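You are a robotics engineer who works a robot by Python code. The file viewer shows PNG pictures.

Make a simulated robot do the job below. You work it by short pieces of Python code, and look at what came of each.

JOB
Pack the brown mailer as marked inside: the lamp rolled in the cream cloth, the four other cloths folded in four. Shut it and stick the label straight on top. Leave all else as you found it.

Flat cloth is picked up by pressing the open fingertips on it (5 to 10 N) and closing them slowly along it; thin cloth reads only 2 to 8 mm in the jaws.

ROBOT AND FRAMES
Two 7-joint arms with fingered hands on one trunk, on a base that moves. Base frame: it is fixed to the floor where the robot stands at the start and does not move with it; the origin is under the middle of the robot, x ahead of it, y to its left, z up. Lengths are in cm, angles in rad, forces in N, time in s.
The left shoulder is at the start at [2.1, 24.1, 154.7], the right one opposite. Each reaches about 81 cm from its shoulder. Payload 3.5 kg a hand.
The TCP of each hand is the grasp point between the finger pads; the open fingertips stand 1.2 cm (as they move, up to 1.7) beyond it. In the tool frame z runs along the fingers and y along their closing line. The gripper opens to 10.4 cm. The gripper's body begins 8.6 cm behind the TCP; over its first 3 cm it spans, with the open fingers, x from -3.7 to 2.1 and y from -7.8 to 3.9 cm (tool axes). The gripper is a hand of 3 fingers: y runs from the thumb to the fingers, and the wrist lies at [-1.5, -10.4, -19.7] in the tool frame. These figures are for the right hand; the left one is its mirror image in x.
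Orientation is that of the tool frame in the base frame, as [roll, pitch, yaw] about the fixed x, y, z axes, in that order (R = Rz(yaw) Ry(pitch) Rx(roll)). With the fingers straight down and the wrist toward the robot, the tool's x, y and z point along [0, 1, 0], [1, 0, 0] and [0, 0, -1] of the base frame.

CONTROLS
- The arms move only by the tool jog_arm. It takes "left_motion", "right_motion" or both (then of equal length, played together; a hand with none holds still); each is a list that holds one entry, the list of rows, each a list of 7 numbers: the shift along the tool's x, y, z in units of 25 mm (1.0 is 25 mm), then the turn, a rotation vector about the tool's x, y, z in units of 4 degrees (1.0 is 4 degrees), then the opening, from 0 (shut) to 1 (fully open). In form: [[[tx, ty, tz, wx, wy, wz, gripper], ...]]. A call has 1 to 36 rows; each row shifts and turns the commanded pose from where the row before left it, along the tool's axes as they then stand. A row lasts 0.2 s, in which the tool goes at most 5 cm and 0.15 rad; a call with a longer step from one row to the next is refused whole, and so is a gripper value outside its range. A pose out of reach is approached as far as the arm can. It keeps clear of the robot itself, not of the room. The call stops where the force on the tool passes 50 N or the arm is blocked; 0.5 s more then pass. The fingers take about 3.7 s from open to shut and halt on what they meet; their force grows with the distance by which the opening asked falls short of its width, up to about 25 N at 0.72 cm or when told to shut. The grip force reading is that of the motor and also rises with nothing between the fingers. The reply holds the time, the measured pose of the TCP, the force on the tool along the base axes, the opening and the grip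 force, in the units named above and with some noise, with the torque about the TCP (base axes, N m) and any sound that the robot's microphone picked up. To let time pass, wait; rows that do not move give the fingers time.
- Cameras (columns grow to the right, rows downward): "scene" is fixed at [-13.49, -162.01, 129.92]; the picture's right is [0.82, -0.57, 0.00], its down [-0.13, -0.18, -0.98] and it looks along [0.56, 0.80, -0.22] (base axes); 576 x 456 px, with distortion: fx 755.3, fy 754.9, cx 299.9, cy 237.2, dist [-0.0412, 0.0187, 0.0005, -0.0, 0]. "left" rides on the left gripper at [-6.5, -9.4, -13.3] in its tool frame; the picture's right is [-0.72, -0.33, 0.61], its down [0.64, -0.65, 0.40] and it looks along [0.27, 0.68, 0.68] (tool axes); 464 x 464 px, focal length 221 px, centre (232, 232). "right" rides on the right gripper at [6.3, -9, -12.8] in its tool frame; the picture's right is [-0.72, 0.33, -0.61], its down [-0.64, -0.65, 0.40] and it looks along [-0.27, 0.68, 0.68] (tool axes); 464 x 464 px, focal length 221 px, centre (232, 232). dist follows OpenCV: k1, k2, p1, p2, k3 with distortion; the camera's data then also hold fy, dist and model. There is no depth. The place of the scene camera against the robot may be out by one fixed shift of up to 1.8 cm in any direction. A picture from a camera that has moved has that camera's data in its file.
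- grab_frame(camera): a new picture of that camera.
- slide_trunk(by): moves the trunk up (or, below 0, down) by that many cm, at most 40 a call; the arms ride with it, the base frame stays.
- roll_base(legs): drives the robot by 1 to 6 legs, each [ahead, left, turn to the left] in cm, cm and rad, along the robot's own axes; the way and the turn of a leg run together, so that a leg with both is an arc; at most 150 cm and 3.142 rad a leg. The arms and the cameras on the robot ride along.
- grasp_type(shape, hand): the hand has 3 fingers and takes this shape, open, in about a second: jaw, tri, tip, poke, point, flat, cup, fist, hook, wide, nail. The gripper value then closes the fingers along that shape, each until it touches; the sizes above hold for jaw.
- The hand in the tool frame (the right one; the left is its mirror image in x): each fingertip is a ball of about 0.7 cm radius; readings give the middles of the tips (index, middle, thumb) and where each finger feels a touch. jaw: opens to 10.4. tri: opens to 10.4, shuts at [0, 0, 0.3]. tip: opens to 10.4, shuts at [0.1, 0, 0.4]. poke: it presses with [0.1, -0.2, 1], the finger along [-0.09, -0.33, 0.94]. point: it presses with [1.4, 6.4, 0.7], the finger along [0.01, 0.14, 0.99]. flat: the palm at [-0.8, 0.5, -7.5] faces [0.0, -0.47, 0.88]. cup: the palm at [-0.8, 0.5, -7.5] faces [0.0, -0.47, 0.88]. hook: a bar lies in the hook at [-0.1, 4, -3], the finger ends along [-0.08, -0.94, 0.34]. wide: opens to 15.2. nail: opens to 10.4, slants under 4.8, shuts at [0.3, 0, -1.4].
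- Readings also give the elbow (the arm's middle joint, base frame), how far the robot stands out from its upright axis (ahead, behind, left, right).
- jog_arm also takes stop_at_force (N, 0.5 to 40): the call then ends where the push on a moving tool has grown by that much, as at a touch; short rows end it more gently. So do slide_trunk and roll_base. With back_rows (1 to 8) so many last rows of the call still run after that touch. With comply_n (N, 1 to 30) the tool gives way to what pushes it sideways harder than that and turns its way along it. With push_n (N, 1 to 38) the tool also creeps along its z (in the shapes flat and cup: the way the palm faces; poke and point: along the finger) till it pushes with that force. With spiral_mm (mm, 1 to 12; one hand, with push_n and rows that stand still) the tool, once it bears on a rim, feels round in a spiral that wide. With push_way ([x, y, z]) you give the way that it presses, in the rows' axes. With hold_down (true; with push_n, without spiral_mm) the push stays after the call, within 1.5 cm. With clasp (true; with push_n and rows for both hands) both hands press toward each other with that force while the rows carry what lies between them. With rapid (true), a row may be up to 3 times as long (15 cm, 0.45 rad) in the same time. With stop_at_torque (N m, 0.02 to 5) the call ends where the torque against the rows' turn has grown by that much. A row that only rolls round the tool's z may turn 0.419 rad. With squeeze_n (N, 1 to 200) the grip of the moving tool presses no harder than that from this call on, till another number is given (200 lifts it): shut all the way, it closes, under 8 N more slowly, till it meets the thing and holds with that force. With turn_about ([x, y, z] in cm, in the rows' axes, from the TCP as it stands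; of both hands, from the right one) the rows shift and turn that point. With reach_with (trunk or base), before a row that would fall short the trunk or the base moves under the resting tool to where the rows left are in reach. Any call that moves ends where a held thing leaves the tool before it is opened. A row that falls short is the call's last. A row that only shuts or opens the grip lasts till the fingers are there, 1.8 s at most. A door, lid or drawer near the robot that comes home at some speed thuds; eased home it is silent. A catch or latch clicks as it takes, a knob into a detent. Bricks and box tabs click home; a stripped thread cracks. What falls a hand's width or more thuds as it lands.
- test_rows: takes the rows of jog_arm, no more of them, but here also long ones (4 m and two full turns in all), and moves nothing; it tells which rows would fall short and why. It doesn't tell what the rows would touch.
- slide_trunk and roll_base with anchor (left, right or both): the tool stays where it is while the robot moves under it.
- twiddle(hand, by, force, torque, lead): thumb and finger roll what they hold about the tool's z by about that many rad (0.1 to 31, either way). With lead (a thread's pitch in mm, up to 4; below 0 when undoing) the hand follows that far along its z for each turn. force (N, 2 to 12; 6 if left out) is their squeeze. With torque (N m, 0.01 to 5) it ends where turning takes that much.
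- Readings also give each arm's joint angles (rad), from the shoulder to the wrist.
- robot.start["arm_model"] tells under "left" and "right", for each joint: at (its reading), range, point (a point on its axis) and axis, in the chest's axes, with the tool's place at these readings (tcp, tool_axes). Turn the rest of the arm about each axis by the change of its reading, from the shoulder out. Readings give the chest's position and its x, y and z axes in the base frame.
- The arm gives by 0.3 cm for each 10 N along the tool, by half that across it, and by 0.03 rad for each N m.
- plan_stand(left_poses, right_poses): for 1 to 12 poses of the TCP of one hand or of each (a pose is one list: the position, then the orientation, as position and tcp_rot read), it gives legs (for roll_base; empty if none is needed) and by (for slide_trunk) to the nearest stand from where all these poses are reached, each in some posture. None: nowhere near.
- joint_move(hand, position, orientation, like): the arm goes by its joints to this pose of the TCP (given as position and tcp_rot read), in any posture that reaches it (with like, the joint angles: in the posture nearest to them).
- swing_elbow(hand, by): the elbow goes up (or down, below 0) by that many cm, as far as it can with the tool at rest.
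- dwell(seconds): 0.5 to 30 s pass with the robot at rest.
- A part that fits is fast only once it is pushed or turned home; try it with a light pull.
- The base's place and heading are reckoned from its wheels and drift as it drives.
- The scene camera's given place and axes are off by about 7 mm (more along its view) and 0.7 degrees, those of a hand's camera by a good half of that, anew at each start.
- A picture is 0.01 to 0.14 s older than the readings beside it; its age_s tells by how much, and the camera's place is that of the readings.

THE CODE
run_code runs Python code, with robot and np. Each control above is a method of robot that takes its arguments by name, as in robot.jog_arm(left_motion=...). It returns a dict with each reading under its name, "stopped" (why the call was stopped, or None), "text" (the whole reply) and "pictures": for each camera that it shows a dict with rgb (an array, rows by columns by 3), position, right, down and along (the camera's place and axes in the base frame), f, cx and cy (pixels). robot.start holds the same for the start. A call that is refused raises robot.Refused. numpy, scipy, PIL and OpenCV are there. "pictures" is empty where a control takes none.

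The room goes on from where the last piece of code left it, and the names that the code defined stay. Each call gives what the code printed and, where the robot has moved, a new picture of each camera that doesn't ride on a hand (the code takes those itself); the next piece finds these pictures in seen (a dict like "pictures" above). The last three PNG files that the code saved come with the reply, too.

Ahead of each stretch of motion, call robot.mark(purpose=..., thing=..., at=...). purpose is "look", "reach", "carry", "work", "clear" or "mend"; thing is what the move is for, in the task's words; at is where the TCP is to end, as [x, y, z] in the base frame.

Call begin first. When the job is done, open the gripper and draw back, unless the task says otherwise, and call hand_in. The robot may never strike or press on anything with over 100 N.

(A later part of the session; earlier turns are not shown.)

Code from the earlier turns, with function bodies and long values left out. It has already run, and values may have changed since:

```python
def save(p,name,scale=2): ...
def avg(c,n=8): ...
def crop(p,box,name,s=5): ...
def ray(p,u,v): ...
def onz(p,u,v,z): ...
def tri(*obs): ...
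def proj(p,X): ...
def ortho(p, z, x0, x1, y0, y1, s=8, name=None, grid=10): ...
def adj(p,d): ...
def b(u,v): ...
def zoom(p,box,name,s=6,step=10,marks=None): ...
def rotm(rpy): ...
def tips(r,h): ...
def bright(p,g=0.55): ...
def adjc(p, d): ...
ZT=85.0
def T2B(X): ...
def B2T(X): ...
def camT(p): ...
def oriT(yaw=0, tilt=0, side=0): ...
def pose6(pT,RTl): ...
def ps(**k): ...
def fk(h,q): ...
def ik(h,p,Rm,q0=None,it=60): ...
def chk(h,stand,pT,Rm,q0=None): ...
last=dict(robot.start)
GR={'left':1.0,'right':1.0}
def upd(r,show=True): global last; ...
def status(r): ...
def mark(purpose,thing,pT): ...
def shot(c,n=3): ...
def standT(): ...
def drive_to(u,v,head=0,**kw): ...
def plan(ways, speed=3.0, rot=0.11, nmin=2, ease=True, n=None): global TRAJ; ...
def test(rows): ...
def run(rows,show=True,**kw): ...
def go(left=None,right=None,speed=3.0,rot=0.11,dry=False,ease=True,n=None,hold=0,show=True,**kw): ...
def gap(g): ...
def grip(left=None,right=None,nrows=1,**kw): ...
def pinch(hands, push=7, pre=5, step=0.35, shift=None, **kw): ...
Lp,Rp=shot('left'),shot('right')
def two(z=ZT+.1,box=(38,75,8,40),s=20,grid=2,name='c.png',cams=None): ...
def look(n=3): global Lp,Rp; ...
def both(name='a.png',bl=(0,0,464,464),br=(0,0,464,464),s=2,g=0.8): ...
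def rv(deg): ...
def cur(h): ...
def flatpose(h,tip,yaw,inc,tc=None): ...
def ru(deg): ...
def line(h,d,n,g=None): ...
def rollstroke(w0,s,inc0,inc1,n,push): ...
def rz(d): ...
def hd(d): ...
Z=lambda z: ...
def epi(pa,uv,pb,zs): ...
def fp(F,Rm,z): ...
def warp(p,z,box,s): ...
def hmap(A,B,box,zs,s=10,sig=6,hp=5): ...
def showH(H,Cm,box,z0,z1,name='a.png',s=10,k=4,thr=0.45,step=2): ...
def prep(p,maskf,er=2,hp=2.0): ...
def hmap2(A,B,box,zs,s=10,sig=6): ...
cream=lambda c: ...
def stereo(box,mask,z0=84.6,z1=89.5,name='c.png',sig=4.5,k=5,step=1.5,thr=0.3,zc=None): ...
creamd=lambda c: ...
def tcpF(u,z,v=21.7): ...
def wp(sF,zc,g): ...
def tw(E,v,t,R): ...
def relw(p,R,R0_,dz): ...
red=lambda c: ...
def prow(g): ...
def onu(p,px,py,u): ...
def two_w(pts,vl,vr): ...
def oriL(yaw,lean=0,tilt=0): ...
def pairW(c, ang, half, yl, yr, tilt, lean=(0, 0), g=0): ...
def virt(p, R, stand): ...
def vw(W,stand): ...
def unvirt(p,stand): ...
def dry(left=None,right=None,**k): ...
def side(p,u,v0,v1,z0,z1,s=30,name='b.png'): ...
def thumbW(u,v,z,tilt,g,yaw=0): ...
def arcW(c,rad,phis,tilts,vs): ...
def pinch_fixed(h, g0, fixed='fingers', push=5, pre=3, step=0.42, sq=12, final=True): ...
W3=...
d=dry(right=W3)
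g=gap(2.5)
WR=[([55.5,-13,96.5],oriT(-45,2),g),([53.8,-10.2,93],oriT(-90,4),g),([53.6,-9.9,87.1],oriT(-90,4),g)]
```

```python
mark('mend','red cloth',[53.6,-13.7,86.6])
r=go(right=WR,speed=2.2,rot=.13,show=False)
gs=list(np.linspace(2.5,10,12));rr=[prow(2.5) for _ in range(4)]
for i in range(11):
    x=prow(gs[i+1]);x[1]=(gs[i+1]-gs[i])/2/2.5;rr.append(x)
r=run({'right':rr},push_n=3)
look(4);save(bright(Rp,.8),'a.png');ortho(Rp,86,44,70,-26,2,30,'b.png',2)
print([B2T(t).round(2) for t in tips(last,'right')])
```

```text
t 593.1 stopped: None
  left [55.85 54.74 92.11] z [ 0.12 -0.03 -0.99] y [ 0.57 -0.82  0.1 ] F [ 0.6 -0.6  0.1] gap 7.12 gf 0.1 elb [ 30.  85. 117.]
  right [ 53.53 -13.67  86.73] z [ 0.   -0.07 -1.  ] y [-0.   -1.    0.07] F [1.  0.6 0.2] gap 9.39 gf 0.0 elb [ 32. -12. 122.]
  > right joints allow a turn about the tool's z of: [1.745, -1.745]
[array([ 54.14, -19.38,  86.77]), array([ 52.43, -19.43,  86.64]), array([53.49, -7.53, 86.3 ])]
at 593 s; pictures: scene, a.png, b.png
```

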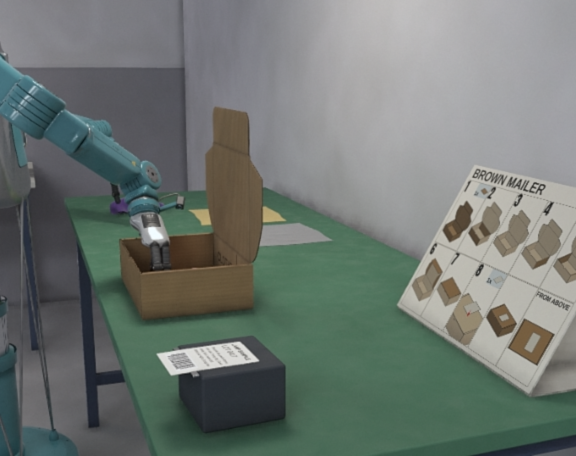

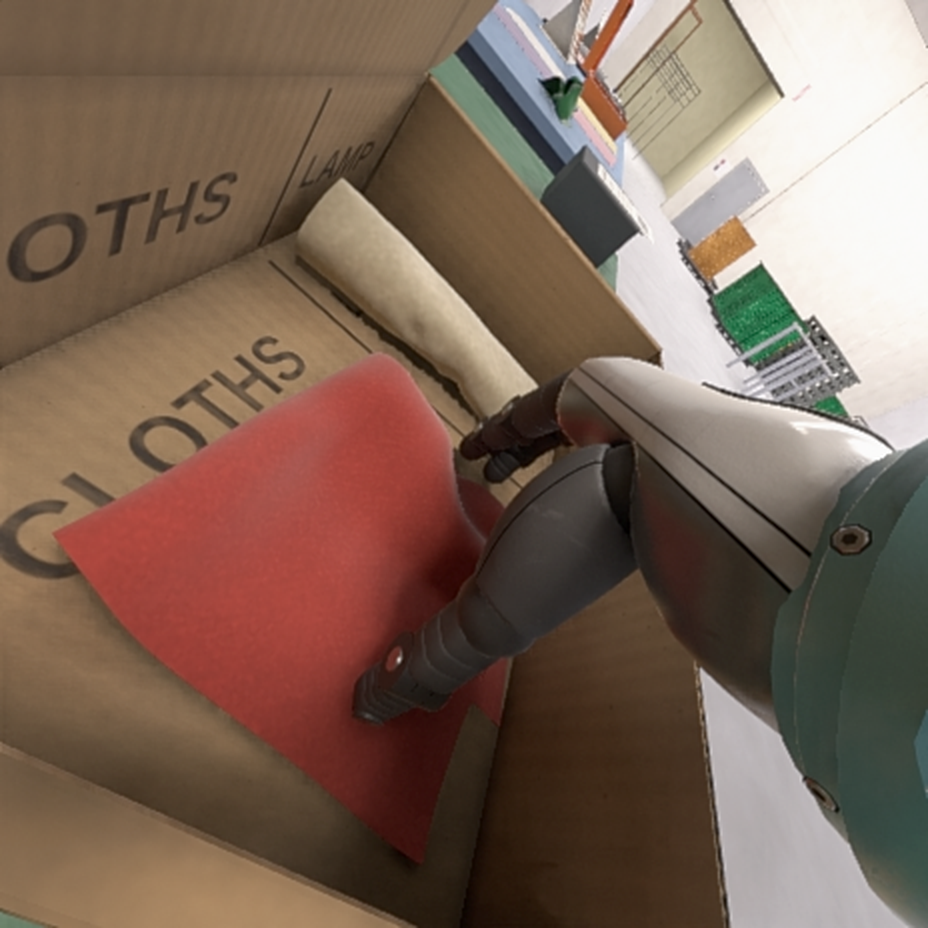

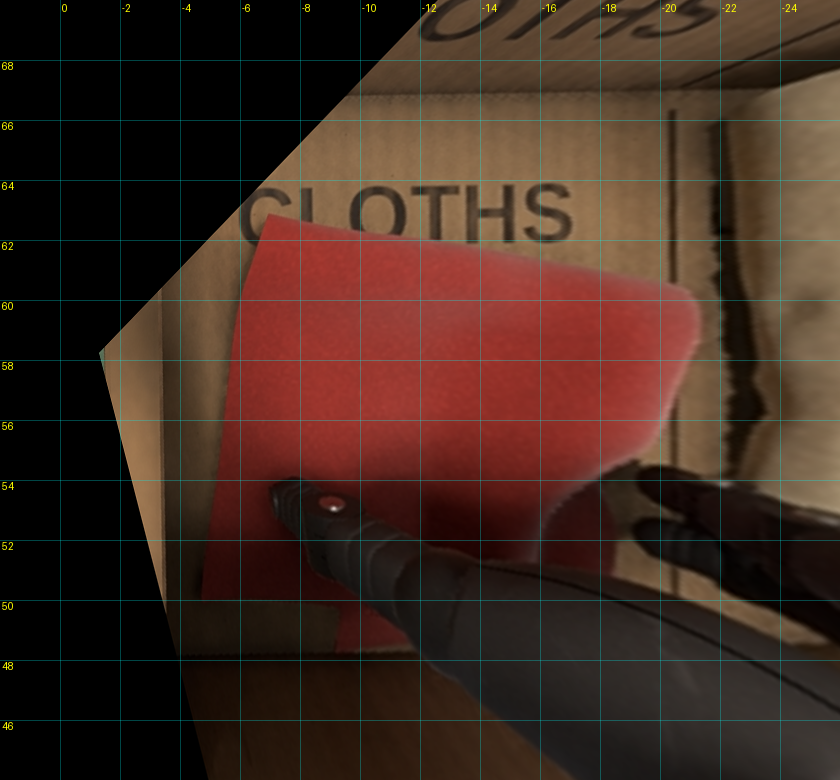

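```python
WR=[([53.8,-13.7,90.5],oriT(-90,3),gap(9.5)),([55.5,-14.5,96.5],oriT(-55,2),gap(7)),([57,-16,98],oriT(-20,0),gap(5))]
r=go(right=WR,speed=2.4,rot=.13)
look(4);save(bright(Rp,.8),'a.png');ortho(Rp,86,44,70,-26,2,30,'b.png',2)
```

```text
t 596.7 stopped: None
  left [55.84 54.75 92.1 ] z [ 0.12 -0.03 -0.99] y [ 0.57 -0.82  0.1 ] F [ 0.9 -0.2  0. ] gap 7.12 gf 0.0 elb [ 30.  85. 117.]
  right [ 56.96 -16.02  98.05] z [ 0. -0. -1.] y [ 0.94 -0.34  0.  ] F [ 0.4  0.3 -0.2] gap 5.08 gf 0.0 elb [ 22. -17. 131.]
  > right joints allow a turn about the tool's z of: [2.793, -0.175]
at 597 s; pictures: scene, a.png, b.png
```

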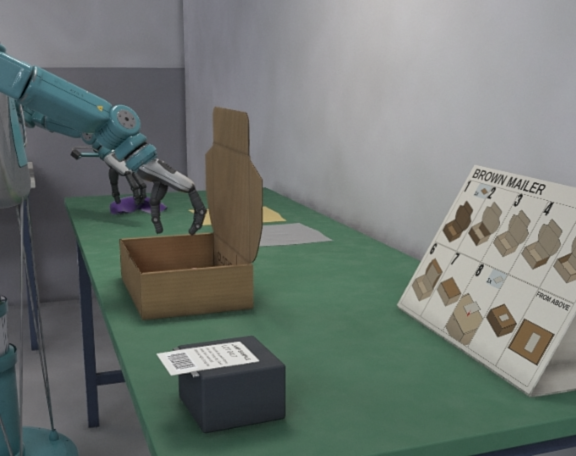

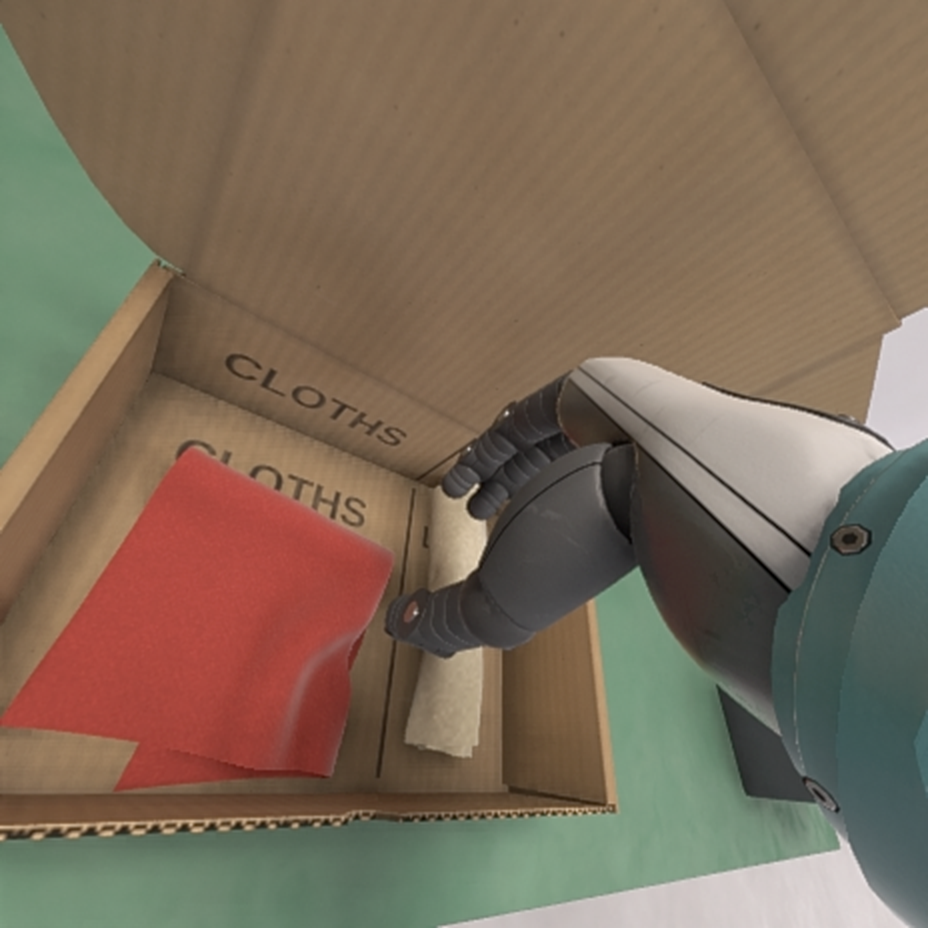

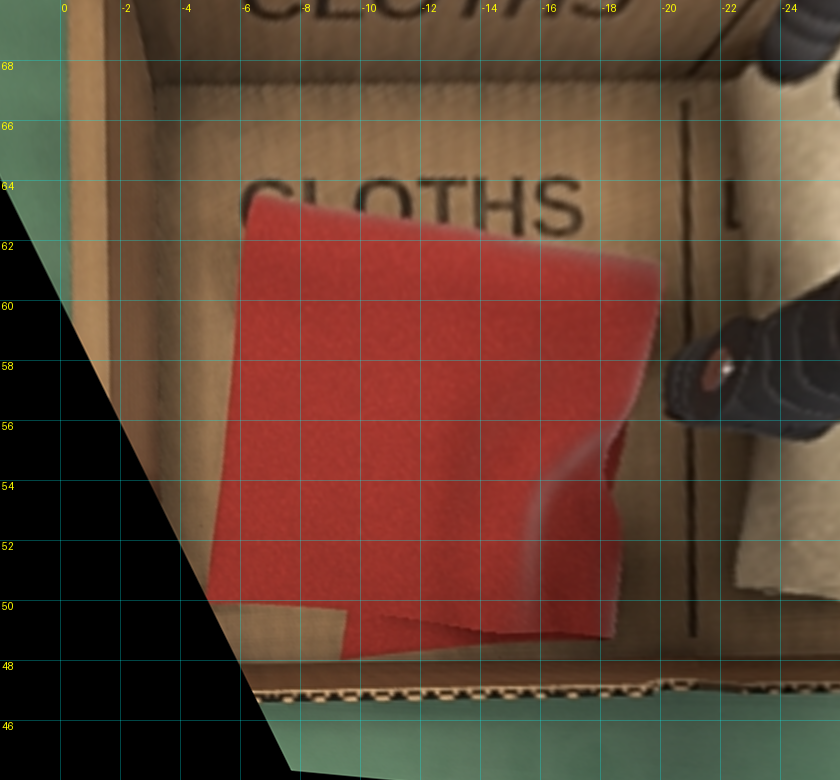

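```python
def thW(u,v,z,tilt,yaw=0):
    R_=oriT(yaw,tilt);return (list(np.array([u,v,z])-R_@np.array([0,-6.0,0.2])),R_,1.0)
WR=[thW(50.2,-11.5,95,6,-5),thW(49.5,-10.8,89.5,7),thW(48.95,-10.7,86.6,7)]
print(dry(right=WR+[thW(51.8,-8.7,86,7)]))
mark('mend','red cloth',thW(51.8,-8.7,86,7)[0])
r=go(right=WR,speed=1.8)
look(3);save(bright(Rp,.7),'a.png');print([B2T(t).round(2) for t in tips(last,'right')]);ortho(Rp,85.4,44,70,-26,2,30,'b.png',2)
```

```text
OK
t 600.3 stopped: None
  left [55.85 54.74 92.1 ] z [ 0.12 -0.03 -0.99] y [ 0.57 -0.82  0.09] F [ 0.6 -0.4  0. ] gap 7.12 gf 0.0 elb [ 30.  85. 117.]
  right [ 54.92 -10.55  87.5 ] z [ 0.12  0.01 -0.99] y [ 0.99 -0.01  0.12] F [ 0.5 -0.1 -0.1] gap 10.15 gf 0.1 elb [ 24. -16. 126.]
  > right joints allow a turn about the tool's z of: [3.142, -5.236]
[array([60.69, -9.92, 87.9 ]), array([ 60.81, -11.73,  87.75]), array([ 49.07, -10.43,  86.56])]
at 600 s; pictures: scene, a.png, b.png
```

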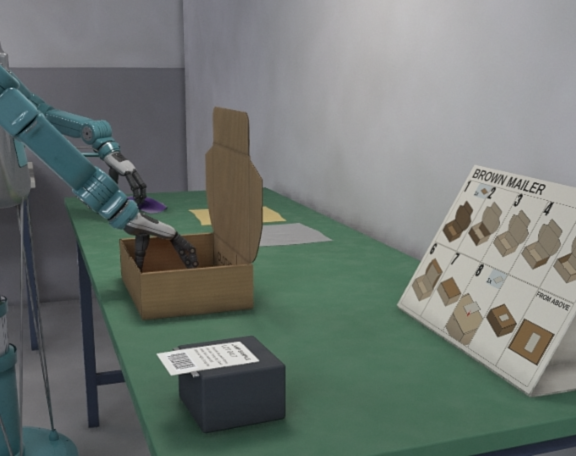

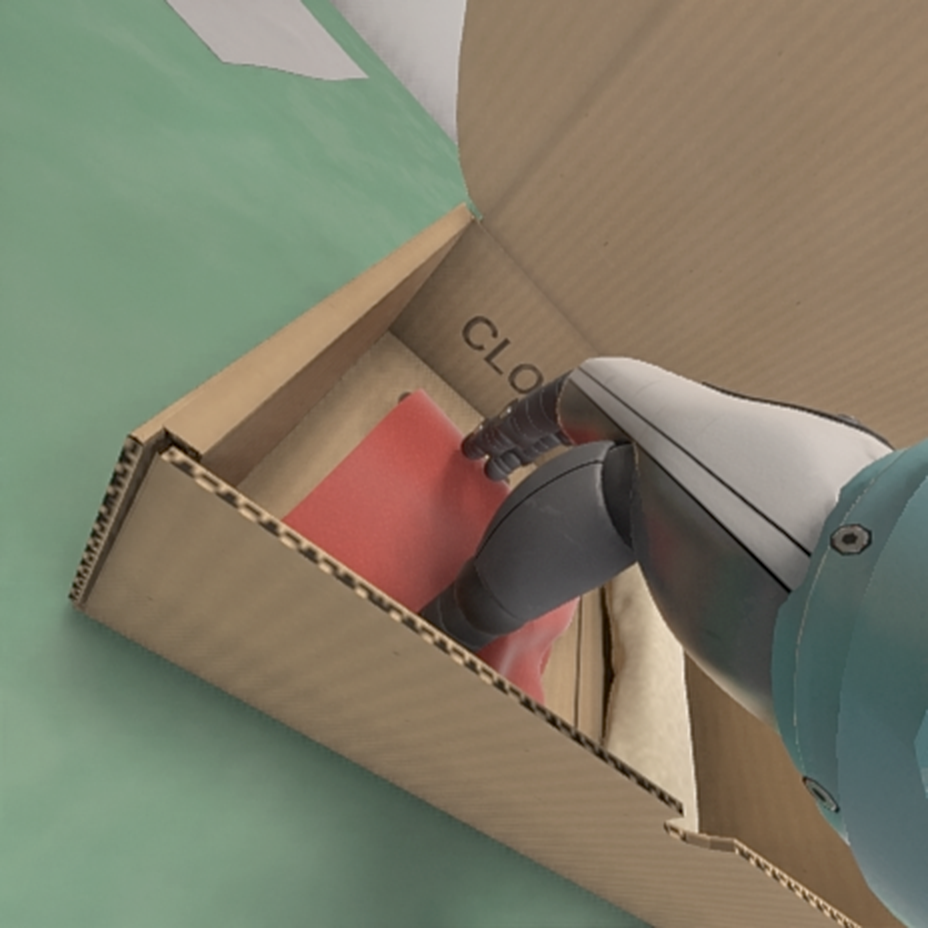

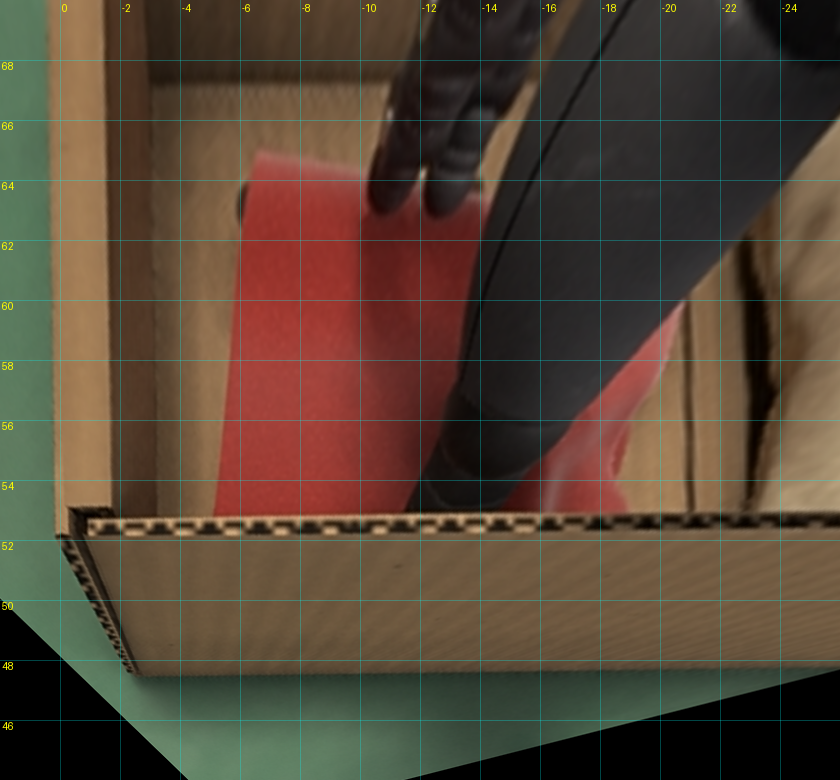

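```python
rr=[[-0.2/2.5,-0.2/2.5,0,0,0,0,1.0]]+[[0,0,0,0,0,0,1.0]]*4+[[2.0/7/2.5,2.9/7/2.5,0.35/7/2.5,0,0,0,1.0]]*7
r=run({'right':rr},push_n=2.5)
print([B2T(t).round(2) for t in tips(last,'right')])
p=cur('right')[0]
mark('clear','red cloth',[57,-14,99])
r=go(right=[([p[0],p[1],91],oriT(0,5),1.0),([57,-14,99],oriT(-18,0),gap(8))],speed=2.4)
look(4);save(bright(Rp,.8),'a.png');ortho(Rp,85.6,44,70,-26,2,30,'b.png',2)
```

```text
t 603.2 stopped: None
  left [55.84 54.75 92.11] z [ 0.12 -0.03 -0.99] y [ 0.57 -0.82  0.1 ] F [ 1.  -0.1 -0.1] gap 7.12 gf 0.0 elb [ 30.  85. 117.]
  right [57.63 -8.76 86.97] z [ 0.12  0.01 -0.99] y [ 0.99 -0.    0.12] F [0.6 0.1 0.1] gap 10.18 gf 0.1 elb [ 26. -16. 125.]
  > right joints allow a turn about the tool's z of: [3.316, -5.411]
[array([63.41, -8.13, 87.37]), array([63.53, -9.94, 87.22]), array([51.45, -8.74, 86.36])]
t 605.5 stopped: None
  left [55.85 54.74 92.1 ] z [ 0.12 -0.03 -0.99] y [ 0.57 -0.82  0.09] F [ 0.9 -0.3 -0.1] gap 7.12 gf 0.1 elb [ 30.  85. 117.]
  right [ 56.97 -13.91  99.08] z [-0.  0. -1.] y [ 0.95 -0.31 -0.  ] F [ 1.1 -0.4 -0.6] gap 8.18 gf 0.1 elb [ 22. -17. 131.]
  > right joints allow a turn about the tool's z of: [2.793, -0.175]
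at 605 s; pictures: scene, a.png, b.png
```

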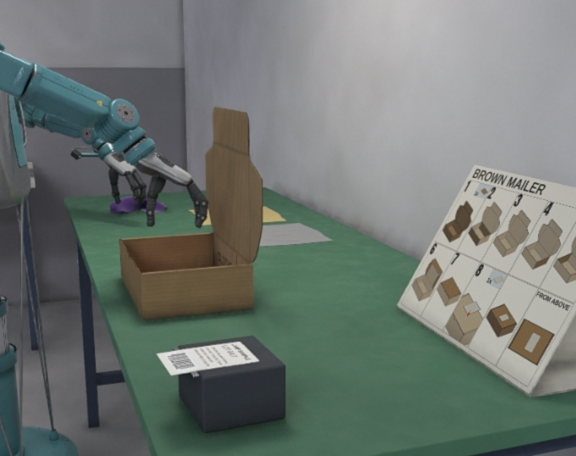

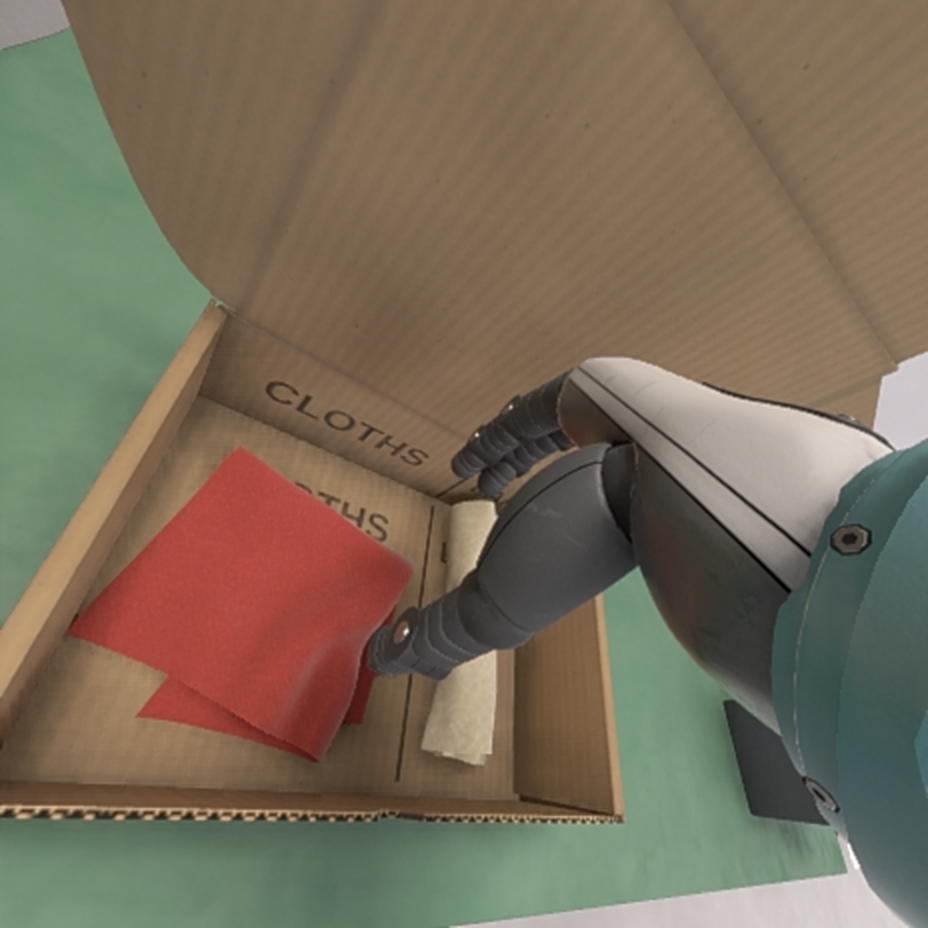

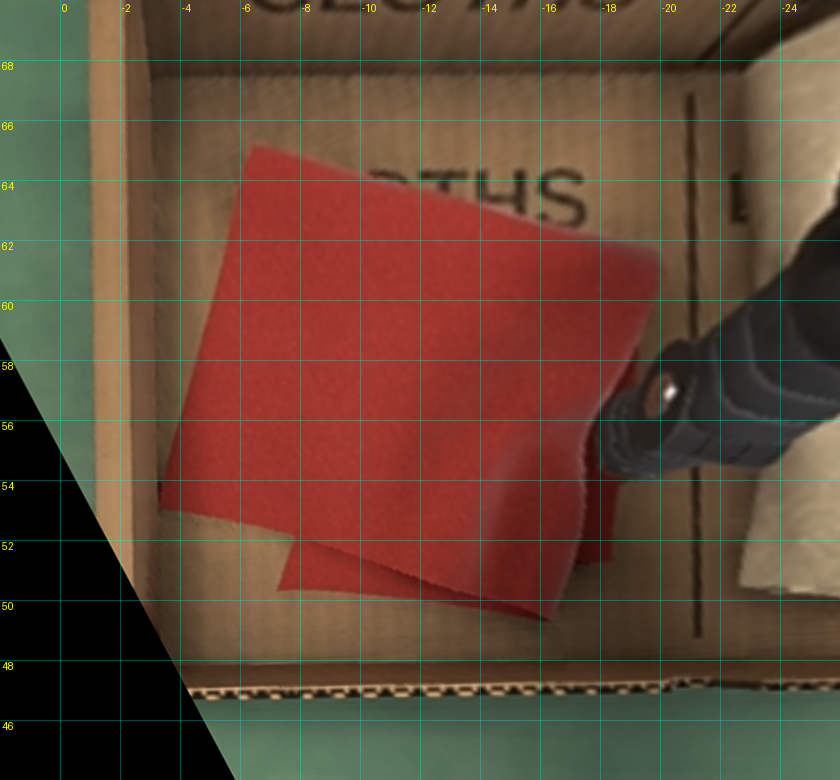

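```python
print(onz(Lp,213,140.5,85.1))
g=gap(1.6)
WR=[([56.5,-4,101],oriT(-10,3),gap(6)),([62,13,99],oriT(0,12),gap(3.5)),([76,19,94],oriT(0,22),g)]
WL=[([58,52,93.5],oriT(-40,8),gap(5.5)),([66,45,94.5],oriT(-20,14),gap(3.5)),([76,39,94],oriT(-5,22),g)]
d=dry(WL,WR);print(d)
for tl in (22,30): print(tl,dry(WL+[([81.5,38.8,86.4],oriT(-5,tl),g)],WR+[([82,19.3,86.4],oriT(0,tl),g)]))
if d=='OK':
    mark('reach','grey cloth',[82,19.3,86.4])
    r=go(left=WL,right=WR,speed=3.6)
    look(4);both('a.png',s=2);two(z=ZT+.1,box=(72,110,10,50),s=16,grid=2,name='b.png')
```

```text
[78.039 18.128 85.1  ]
OK
22 left hand would fall short: row 20 (row 20: the arm is stretched; short by 0.8 cm and 0.0 rad; the last pose is in reach with the trunk moved by -10.0 cm; with reach_with the robot looks for a place from which the rows are in reach)
left 
30 left hand would fall short: row 20 (row 20: the arm is stretched; short by 0.7 cm and 0.0 rad; the last pose is in reach with the trunk moved by -10.0 cm; with reach_with the robot looks for a place from which the rows are in reach)
left 
t 609.0 stopped: None
  left [75.99 38.93 94.03] z [ 0.38 -0.03 -0.93] y [ 0.92 -0.09  0.38] F [0.8 0.8 0.2] gap 1.9 gf 2.2 elb [ 38.  60. 109.]
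  right [75.94 19.05 93.89] z [ 0.37 -0.   -0.93] y [0.93 0.   0.37] F [ 0.3  0.6 -0.5] gap 1.66 gf 0.0 elb [ 42.  -2. 119.]
  > left joints allow a turn about the tool's z of: [0.873, -0.698]
  > right joints allow a turn about the tool's z of: [2.094, -2.094]
at 609 s; pictures: scene, a.png, b.png
```

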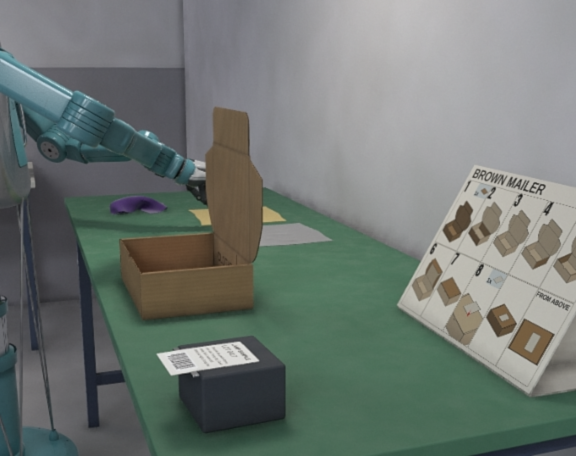

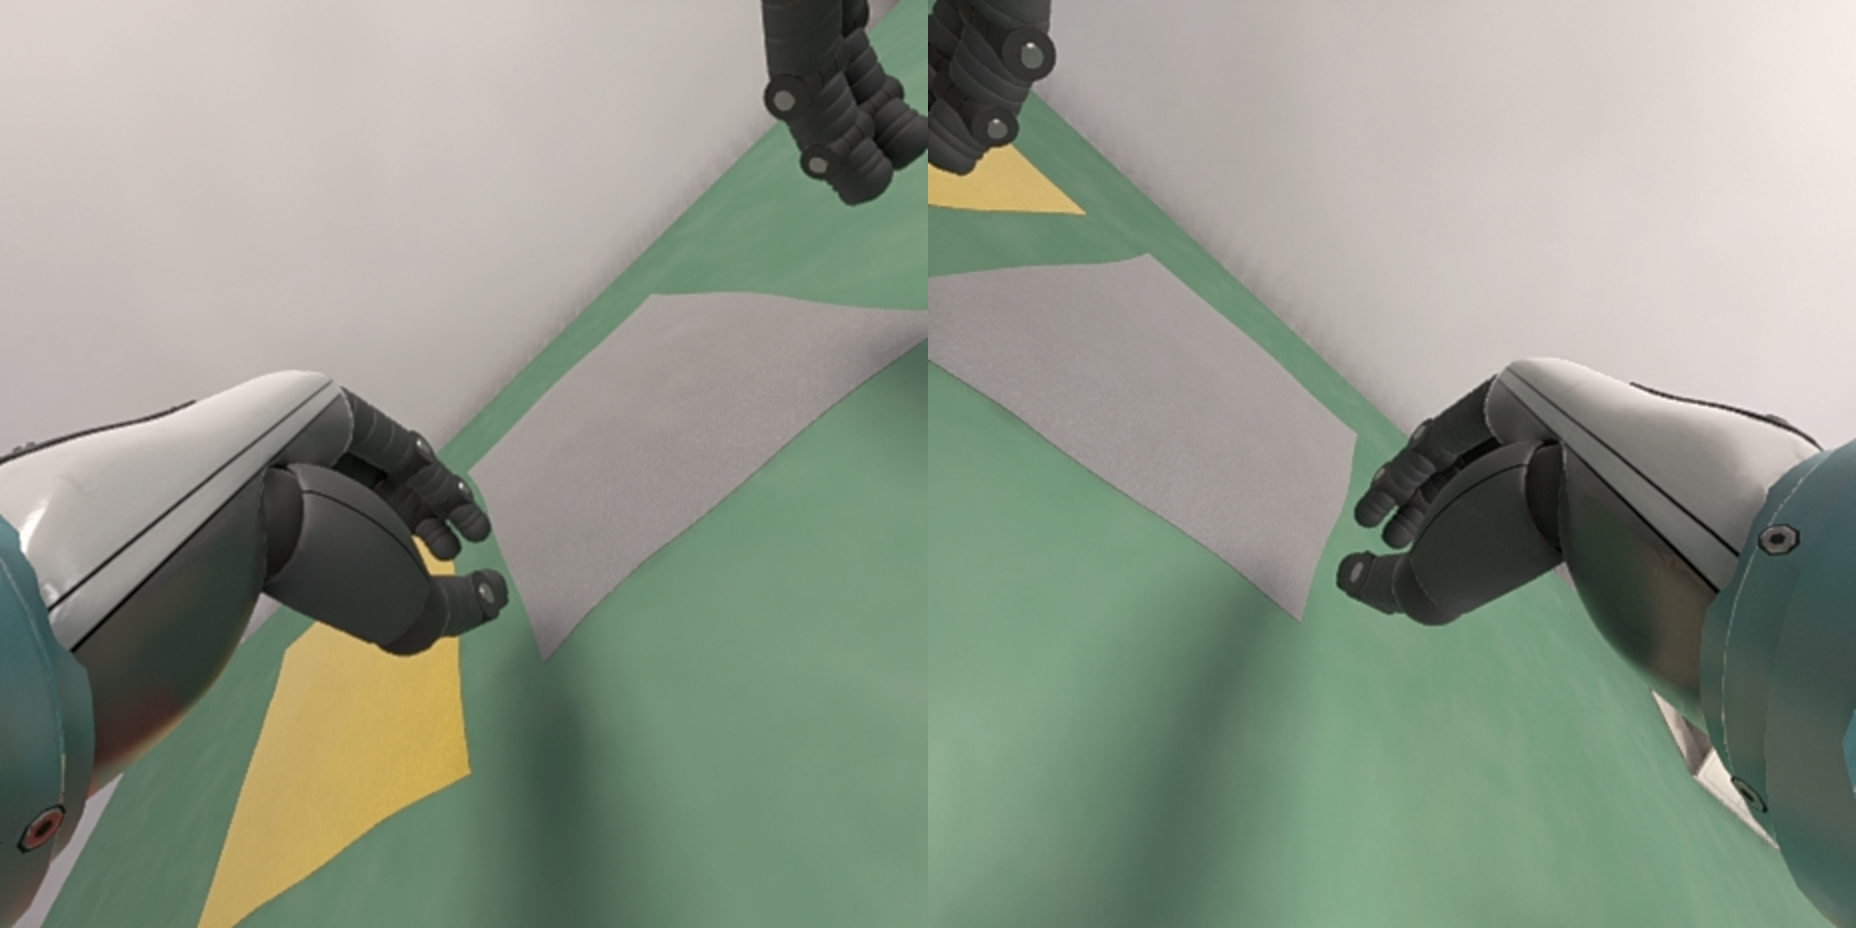

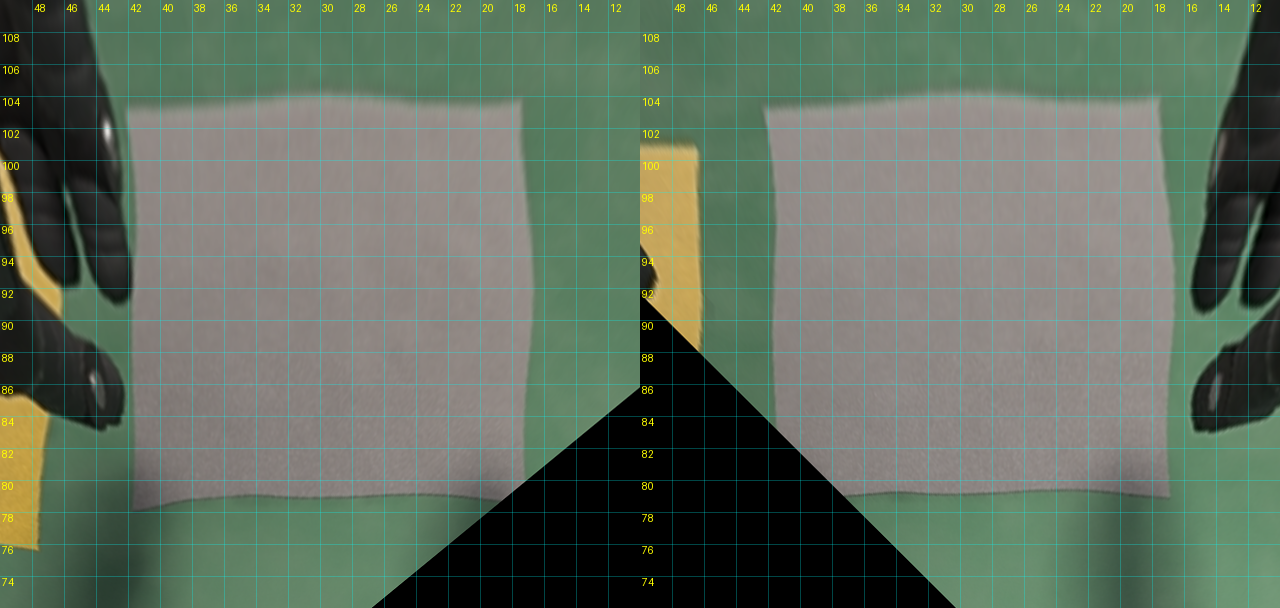

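```python
def fingW(h,u,v,z,yaw,tilt,g):
    R_=oriT(yaw,tilt);off=np.array([-0.25 if h=='right' else 0.25,g/2+0.72,0.35])
    return (list(np.array([u,v,z])-R_@off),R_,gap(g))
for g,yw,tl in ((1.6,25,-3),(4,25,-3),(6,30,-3),(4,35,-3)):
  for ue in (45.5,47):
    WL=[fingW('left',80.9,38.3,88,-yw,tl,g),fingW('left',80.9,38.3,85.6,-yw,tl,g),fingW('left',ue,40.3,85.6,-yw,tl,g)]
    WR=[fingW('right',81.2,20.6,88,yw,tl,g),fingW('right',81.2,20.6,85.6,yw,tl,g),fingW('right',ue+.3,22.6,85.6,yw,tl,g)]
    print(g,yw,ue,dry(WL,WR)[:200])
```

```text
1.6 25 45.5 left hand would fall short: row 6, 7, 8 (row 6: the arm is stretched; short by 1.0 cm and 0.035 rad; another posture of the arm reaches the last pose; with reach_with the robot looks for a place from 
1.6 25 47 left hand would fall short: row 6, 7, 8 (row 6: the arm is stretched; short by 0.8 cm and 0.035 rad; another posture of the arm reaches the last pose; with reach_with the robot looks for a place from 
4 25 45.5 left hand would fall short: row 7, 8 (row 7: the arm is stretched; short by 1.4 cm and 0.017 rad; another posture of the arm reaches the last pose; with reach_with the robot looks for a place from whi
4 25 47 left hand would fall short: row 7, 8 (row 7: the arm is stretched; short by 1.1 cm and 0.017 rad; another posture of the arm reaches the last pose; with reach_with the robot looks for a place from whi
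6 30 45.5 left hand would fall short: row 9, 10 (row 9: the arm is stretched; short by 2.1 cm and 0.0 rad; another posture of the arm reaches the last pose; with reach_with the robot looks for a place from whic
6 30 47 left hand would fall short: row 9 (row 9: the arm is stretched; short by 2.6 cm and 0.0 rad; another posture of the arm reaches the last pose; with reach_with the robot looks for a place from which th
4 35 45.5 left hand would fall short: row 8, 9, 10 (row 8: the arm is stretched; short by 1.1 cm and 0.035 rad; another posture of the arm reaches the last pose; with reach_with the robot looks for a place from
4 35 47 left hand would fall short: row 8, 9, 10 (row 8: the arm is stretched; short by 1.1 cm and 0.035 rad; another posture of the arm reaches the last pose; with reach_with the robot looks for a place from
at 609 s; pictures: scene
```

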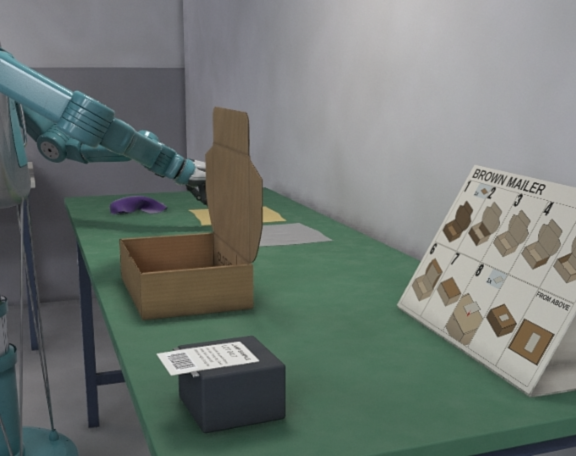

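```python
r=upd(robot.slide_trunk(by=-5.5));print(B2T(last['chest position']),last['chest axes'])
for g,yw,tl in ((1.6,15,-3),(1.6,25,-3),(4,25,-3)):
  for ue in (45.5,47):
    WL=[fingW('left',80.9,38.3,87.5,-yw,tl,g),fingW('left',80.9,38.3,85.6,-yw,tl,g),fingW('left',ue,40.3,85.6,-yw,tl,g)]
    WR=[fingW('right',81.2,20.6,87.5,yw,tl,g),fingW('right',81.2,20.6,85.6,yw,tl,g),fingW('right',ue+.3,22.6,85.6,yw,tl,g)]
    print(g,yw,ue,dry(WL,WR)[:200])
```

```text
t 610.2 stopped: None
  left [75.97 39.02 88.61] z [ 0.37 -0.03 -0.93] y [ 0.92 -0.08  0.38] F [0.9 0.7 0.3] gap 1.79 gf 0.0 elb [ 34.  55. 101.]
  right [75.88 18.97 88.44] z [ 0.38 -0.   -0.93] y [0.93 0.   0.38] F [ 0.1  0.4 -0.8] gap 1.79 gf 0.0 elb [ 35.   2. 103.]
[ 17.807  37.126 126.77 ] [[0.9628, -0.2571, -0.0829], [0.258, 0.9661, -0.0001], [0.0801, -0.0213, 0.9966]]
1.6 15 45.5 OK
1.6 15 47 OK
1.6 25 45.5 OK
1.6 25 47 OK
4 25 45.5 OK
4 25 47 OK
at 610 s; pictures: scene
```

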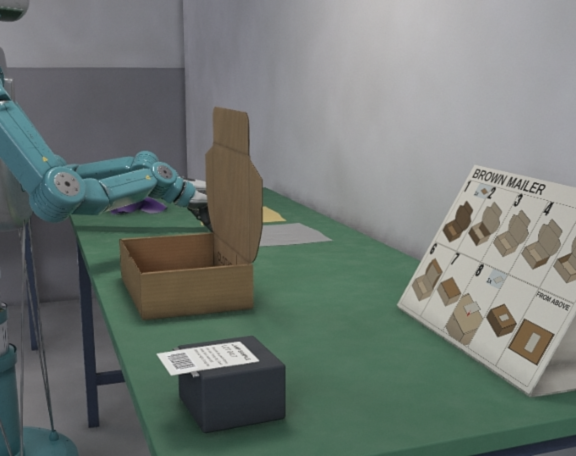

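```python
g,yw,tl=1.7,18,-3
def drag2(WLs,WRs,push=3,speed=2.2,pre=3):
    rows=plan({k:v for k,v in (('left',WLs),('right',WRs)) if v},speed,0.11)
    for h in rows: rows[h]=[[0,0,0,0,0,0,GR[h]]]*pre+rows[h]
    return run(rows,push_n=push)
r=go(left=[fingW('left',80.3,38.3,87.3,-yw,tl,g),fingW('left',80.9,38.3,86.0,-yw,tl,g)],right=[fingW('right',80.6,20.6,87.3,yw,tl,g),fingW('right',81.2,20.6,86.0,yw,tl,g)],speed=2,show=False)
mark('carry','grey cloth',[44.8,20.6,86.2])
r=drag2([fingW('left',46.1,38.8,86.0,-yw,tl,g)],[fingW('right',46.2,21.1,86.0,yw,tl,g)])
look(4);both('a.png',s=2);two(z=ZT+.1,box=(38,76,10,50),s=16,grid=2,name='b.png')
```

```text
t 617.0 stopped: None
  left [44.5 39.  86.3] z [-0.05  0.02 -1.  ] y [ 0.95 -0.31 -0.05] F [ 1.  -0.6  0.4] gap 1.94 gf 0.1 elb [25. 67. 97.]
  right [44.69 20.95 86.35] z [-0.05 -0.01 -1.  ] y [ 0.95  0.31 -0.05] F [1.5 0.2 2.4] gap 1.76 gf 0.1 elb [ 24.  -9. 106.]
  > left joints allow a turn about the tool's z of: [4.538, 0.0]
  > right joints allow a turn about the tool's z of: [1.396, -5.061]
at 617 s; pictures: scene, a.png, b.png
```

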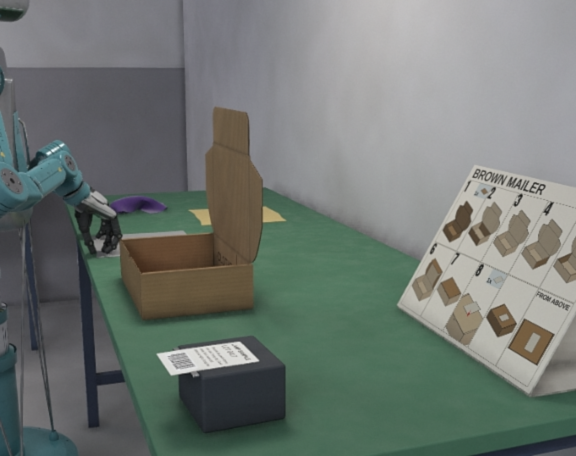

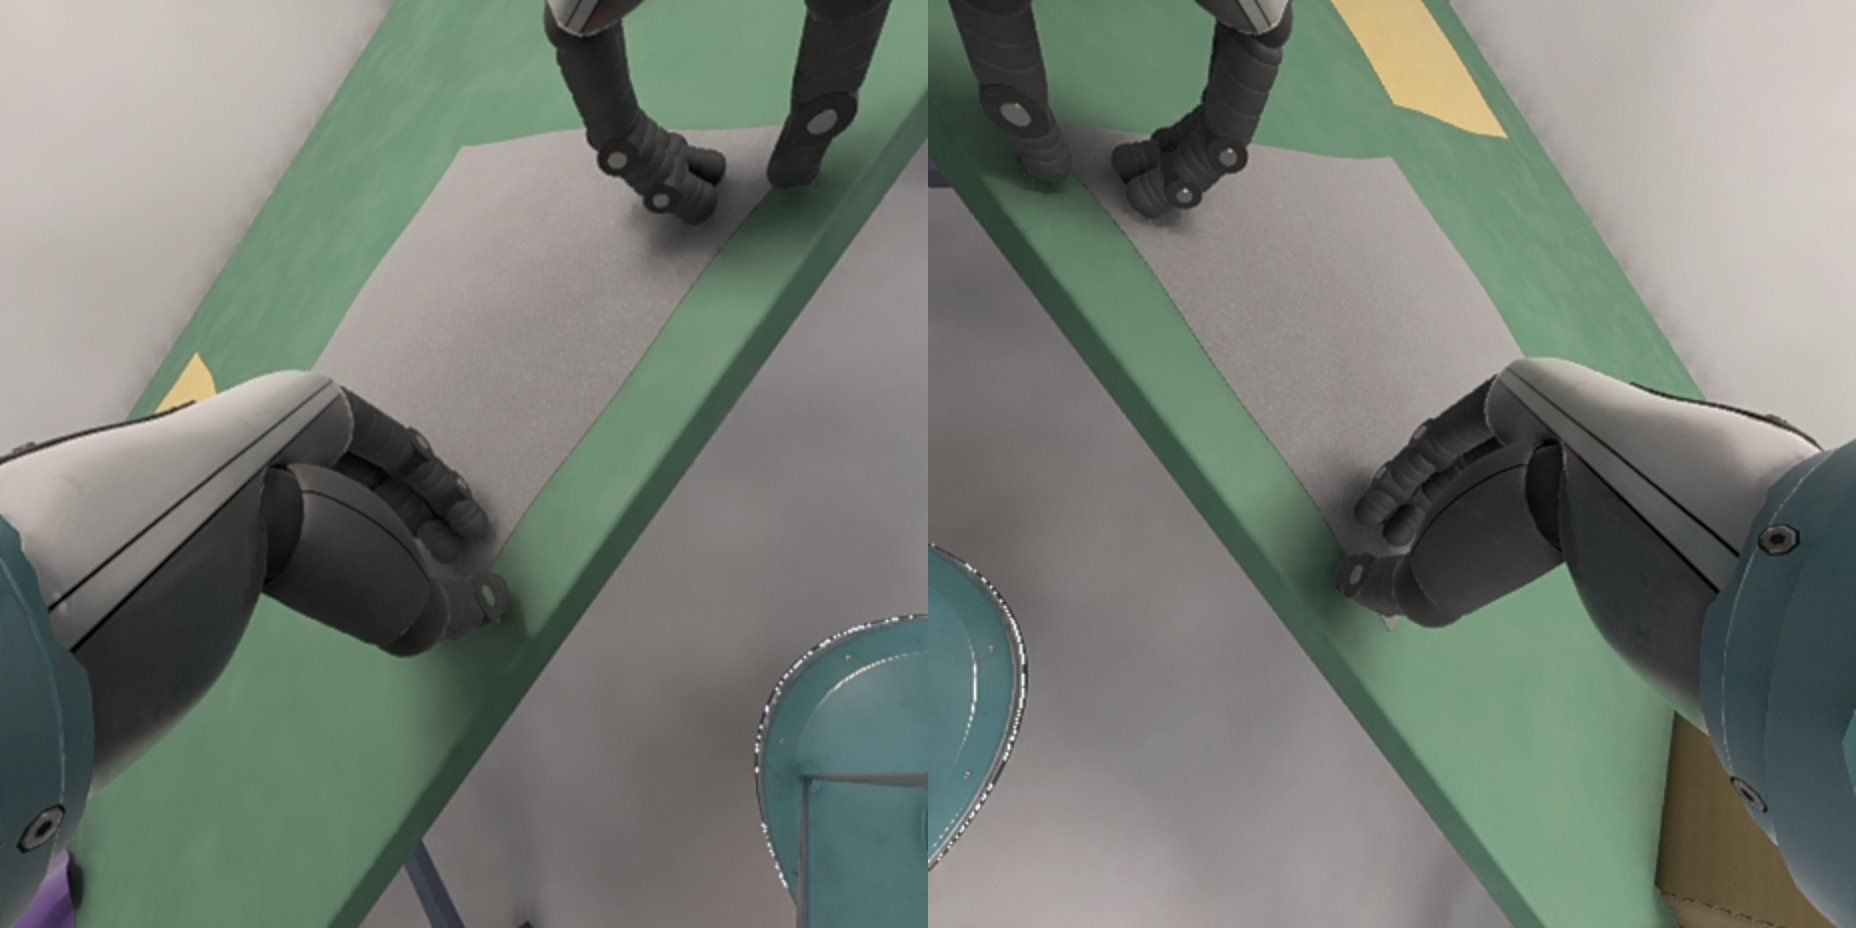

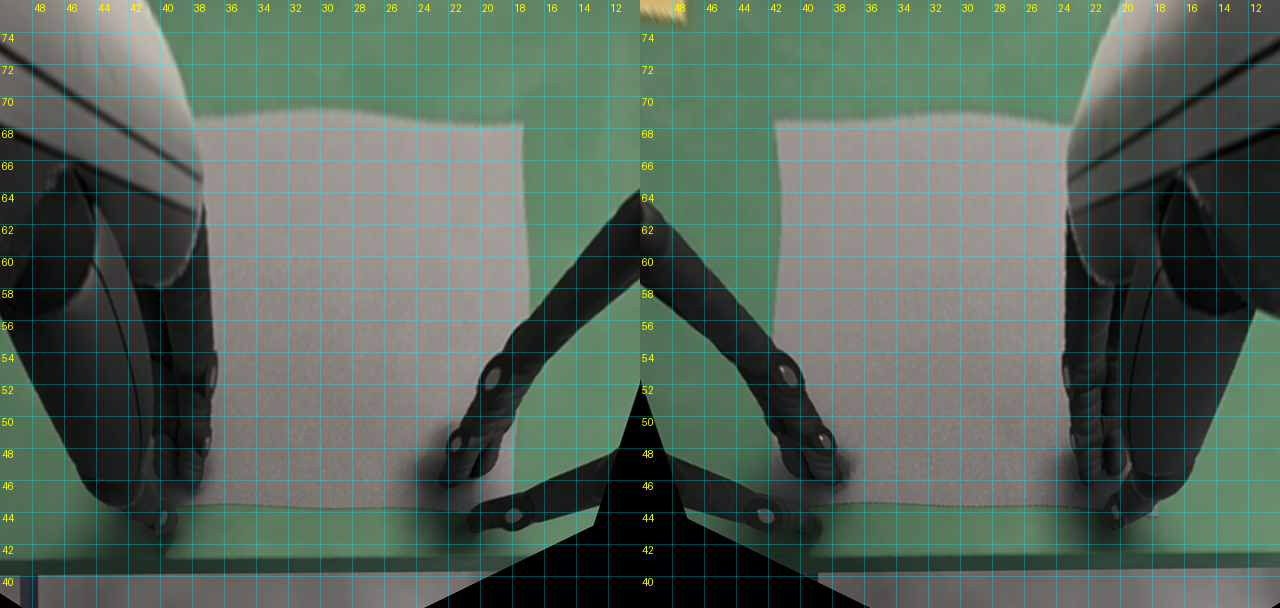

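```python
g=gap(5.5)
WL=[([44.6,38.6,89.5],oriT(-22,-2),gap(2.2)),([46.5,33,90.5],oriL(-65,2,0),gap(4.6)),([47.3,29.95,88.5],oriL(-90,2,0.5),g),([47.3,29.95,86.45],oriL(-90,2,0.5),g)]
WR=[([45.5,21,89.5],oriT(22,-2),gap(2.2)),([60,26,91],oriL(65,2,0),gap(4.6)),([65.8,29.45,88.5],oriL(90,2,0.5),g),([65.8,29.45,86.45],oriL(90,2,0.5),g)]
d=dry(WL,WR);print(d)
if d=='OK':
    mark('reach','grey cloth',[47.3,29.95,86.45])
    r=go(left=WL,right=WR,speed=3,rot=.13)
    look(3);both('a.png',s=2);two(z=ZT+.1,box=(38,76,10,50),s=16,grid=2,name='b.png')
    for h in ('left','right'): print(h,[B2T(t).round(2) for t in tips(last,h)])
```

```text
left hand would fall short: row 2, 3, 4 (row 2: the arm would meet the robot's body; short by 0.4 cm and 0.017 rad; another posture of the arm reaches the last pose; with reach_with the robot looks for a place from which the rows are in reach)
left
at 617 s; pictures: scene
```

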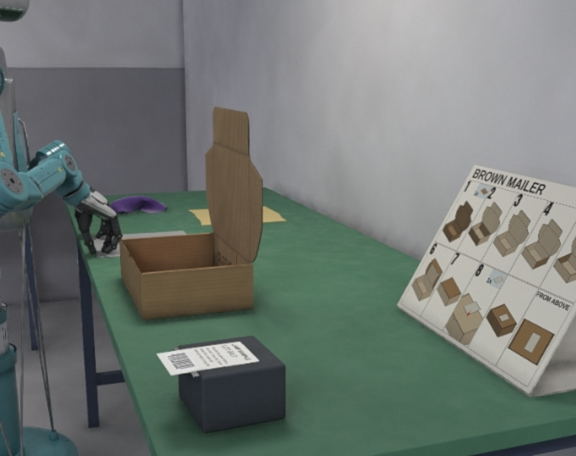

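```python
WL=[([45.8,39,89.3],oriT(-24,-3),gap(2.2)),([47.5,34,90.5],oriL(-68,2,0),gap(4.6)),([47.3,29.95,88.5],oriL(-90,2,0.5),g),([47.3,29.95,86.45],oriL(-90,2,0.5),g)]
d=dry(WL,WR);print(d)
def sweepLR(un,pts,sep=18.5,far='right',sg=-1):
    # pts: (v,z,tilt back toward the trailing hem); sweep toward sg*v
    wl=[([un+(sep if far=='left' else 0)+du,v,z],oriL(-90,2,sg*t),0) for du,v,z,t in pts]
    wr=[([un+(sep if far=='right' else 0)+du,v,z],oriL(90,2,-sg*t),0) for du,v,z,t in pts]
    return wl,wr
for v0 in (31,34):
    pts=[(4.5,30.5,93,0),(1.5,v0,99,0),(0,v0-2,97.3,3),(0,v0-7,94.3,8),(0,v0-12.5,90.4,14),(0,v0-17,87.3,18)]
    wl,wr=sweepLR(41.9,pts);print(v0,dry(WL[1:]+wl,WR[1:]+wr,speed=4.5,rot=.14,ease=False))
```

```text
OK
31 left hand would fall short: row 31 (row 31: joint 2 at its end (1 is at the shoulder); short by 0.6 cm and 0.0 rad; no clear posture reaches the last pose from here; it does with the base -7.1 cm ahead and -7.1 to the left; it does with the tool turned by [-0.506, 0.14, -0.017] rad about the base axes; with reach_with the robot looks for a place from which the rows are in reach)
left 
34 left hand would fall short: row 27, 28, 29, 30, 31 (row 27: the arm would meet the robot's body; short by 1.3 cm and 0.017 rad; the last pose is in reach with the trunk moved by -25.0 cm; with reach_with the robot looks for a place from which the rows are in reach)
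left
at 617 s; pictures: scene
```

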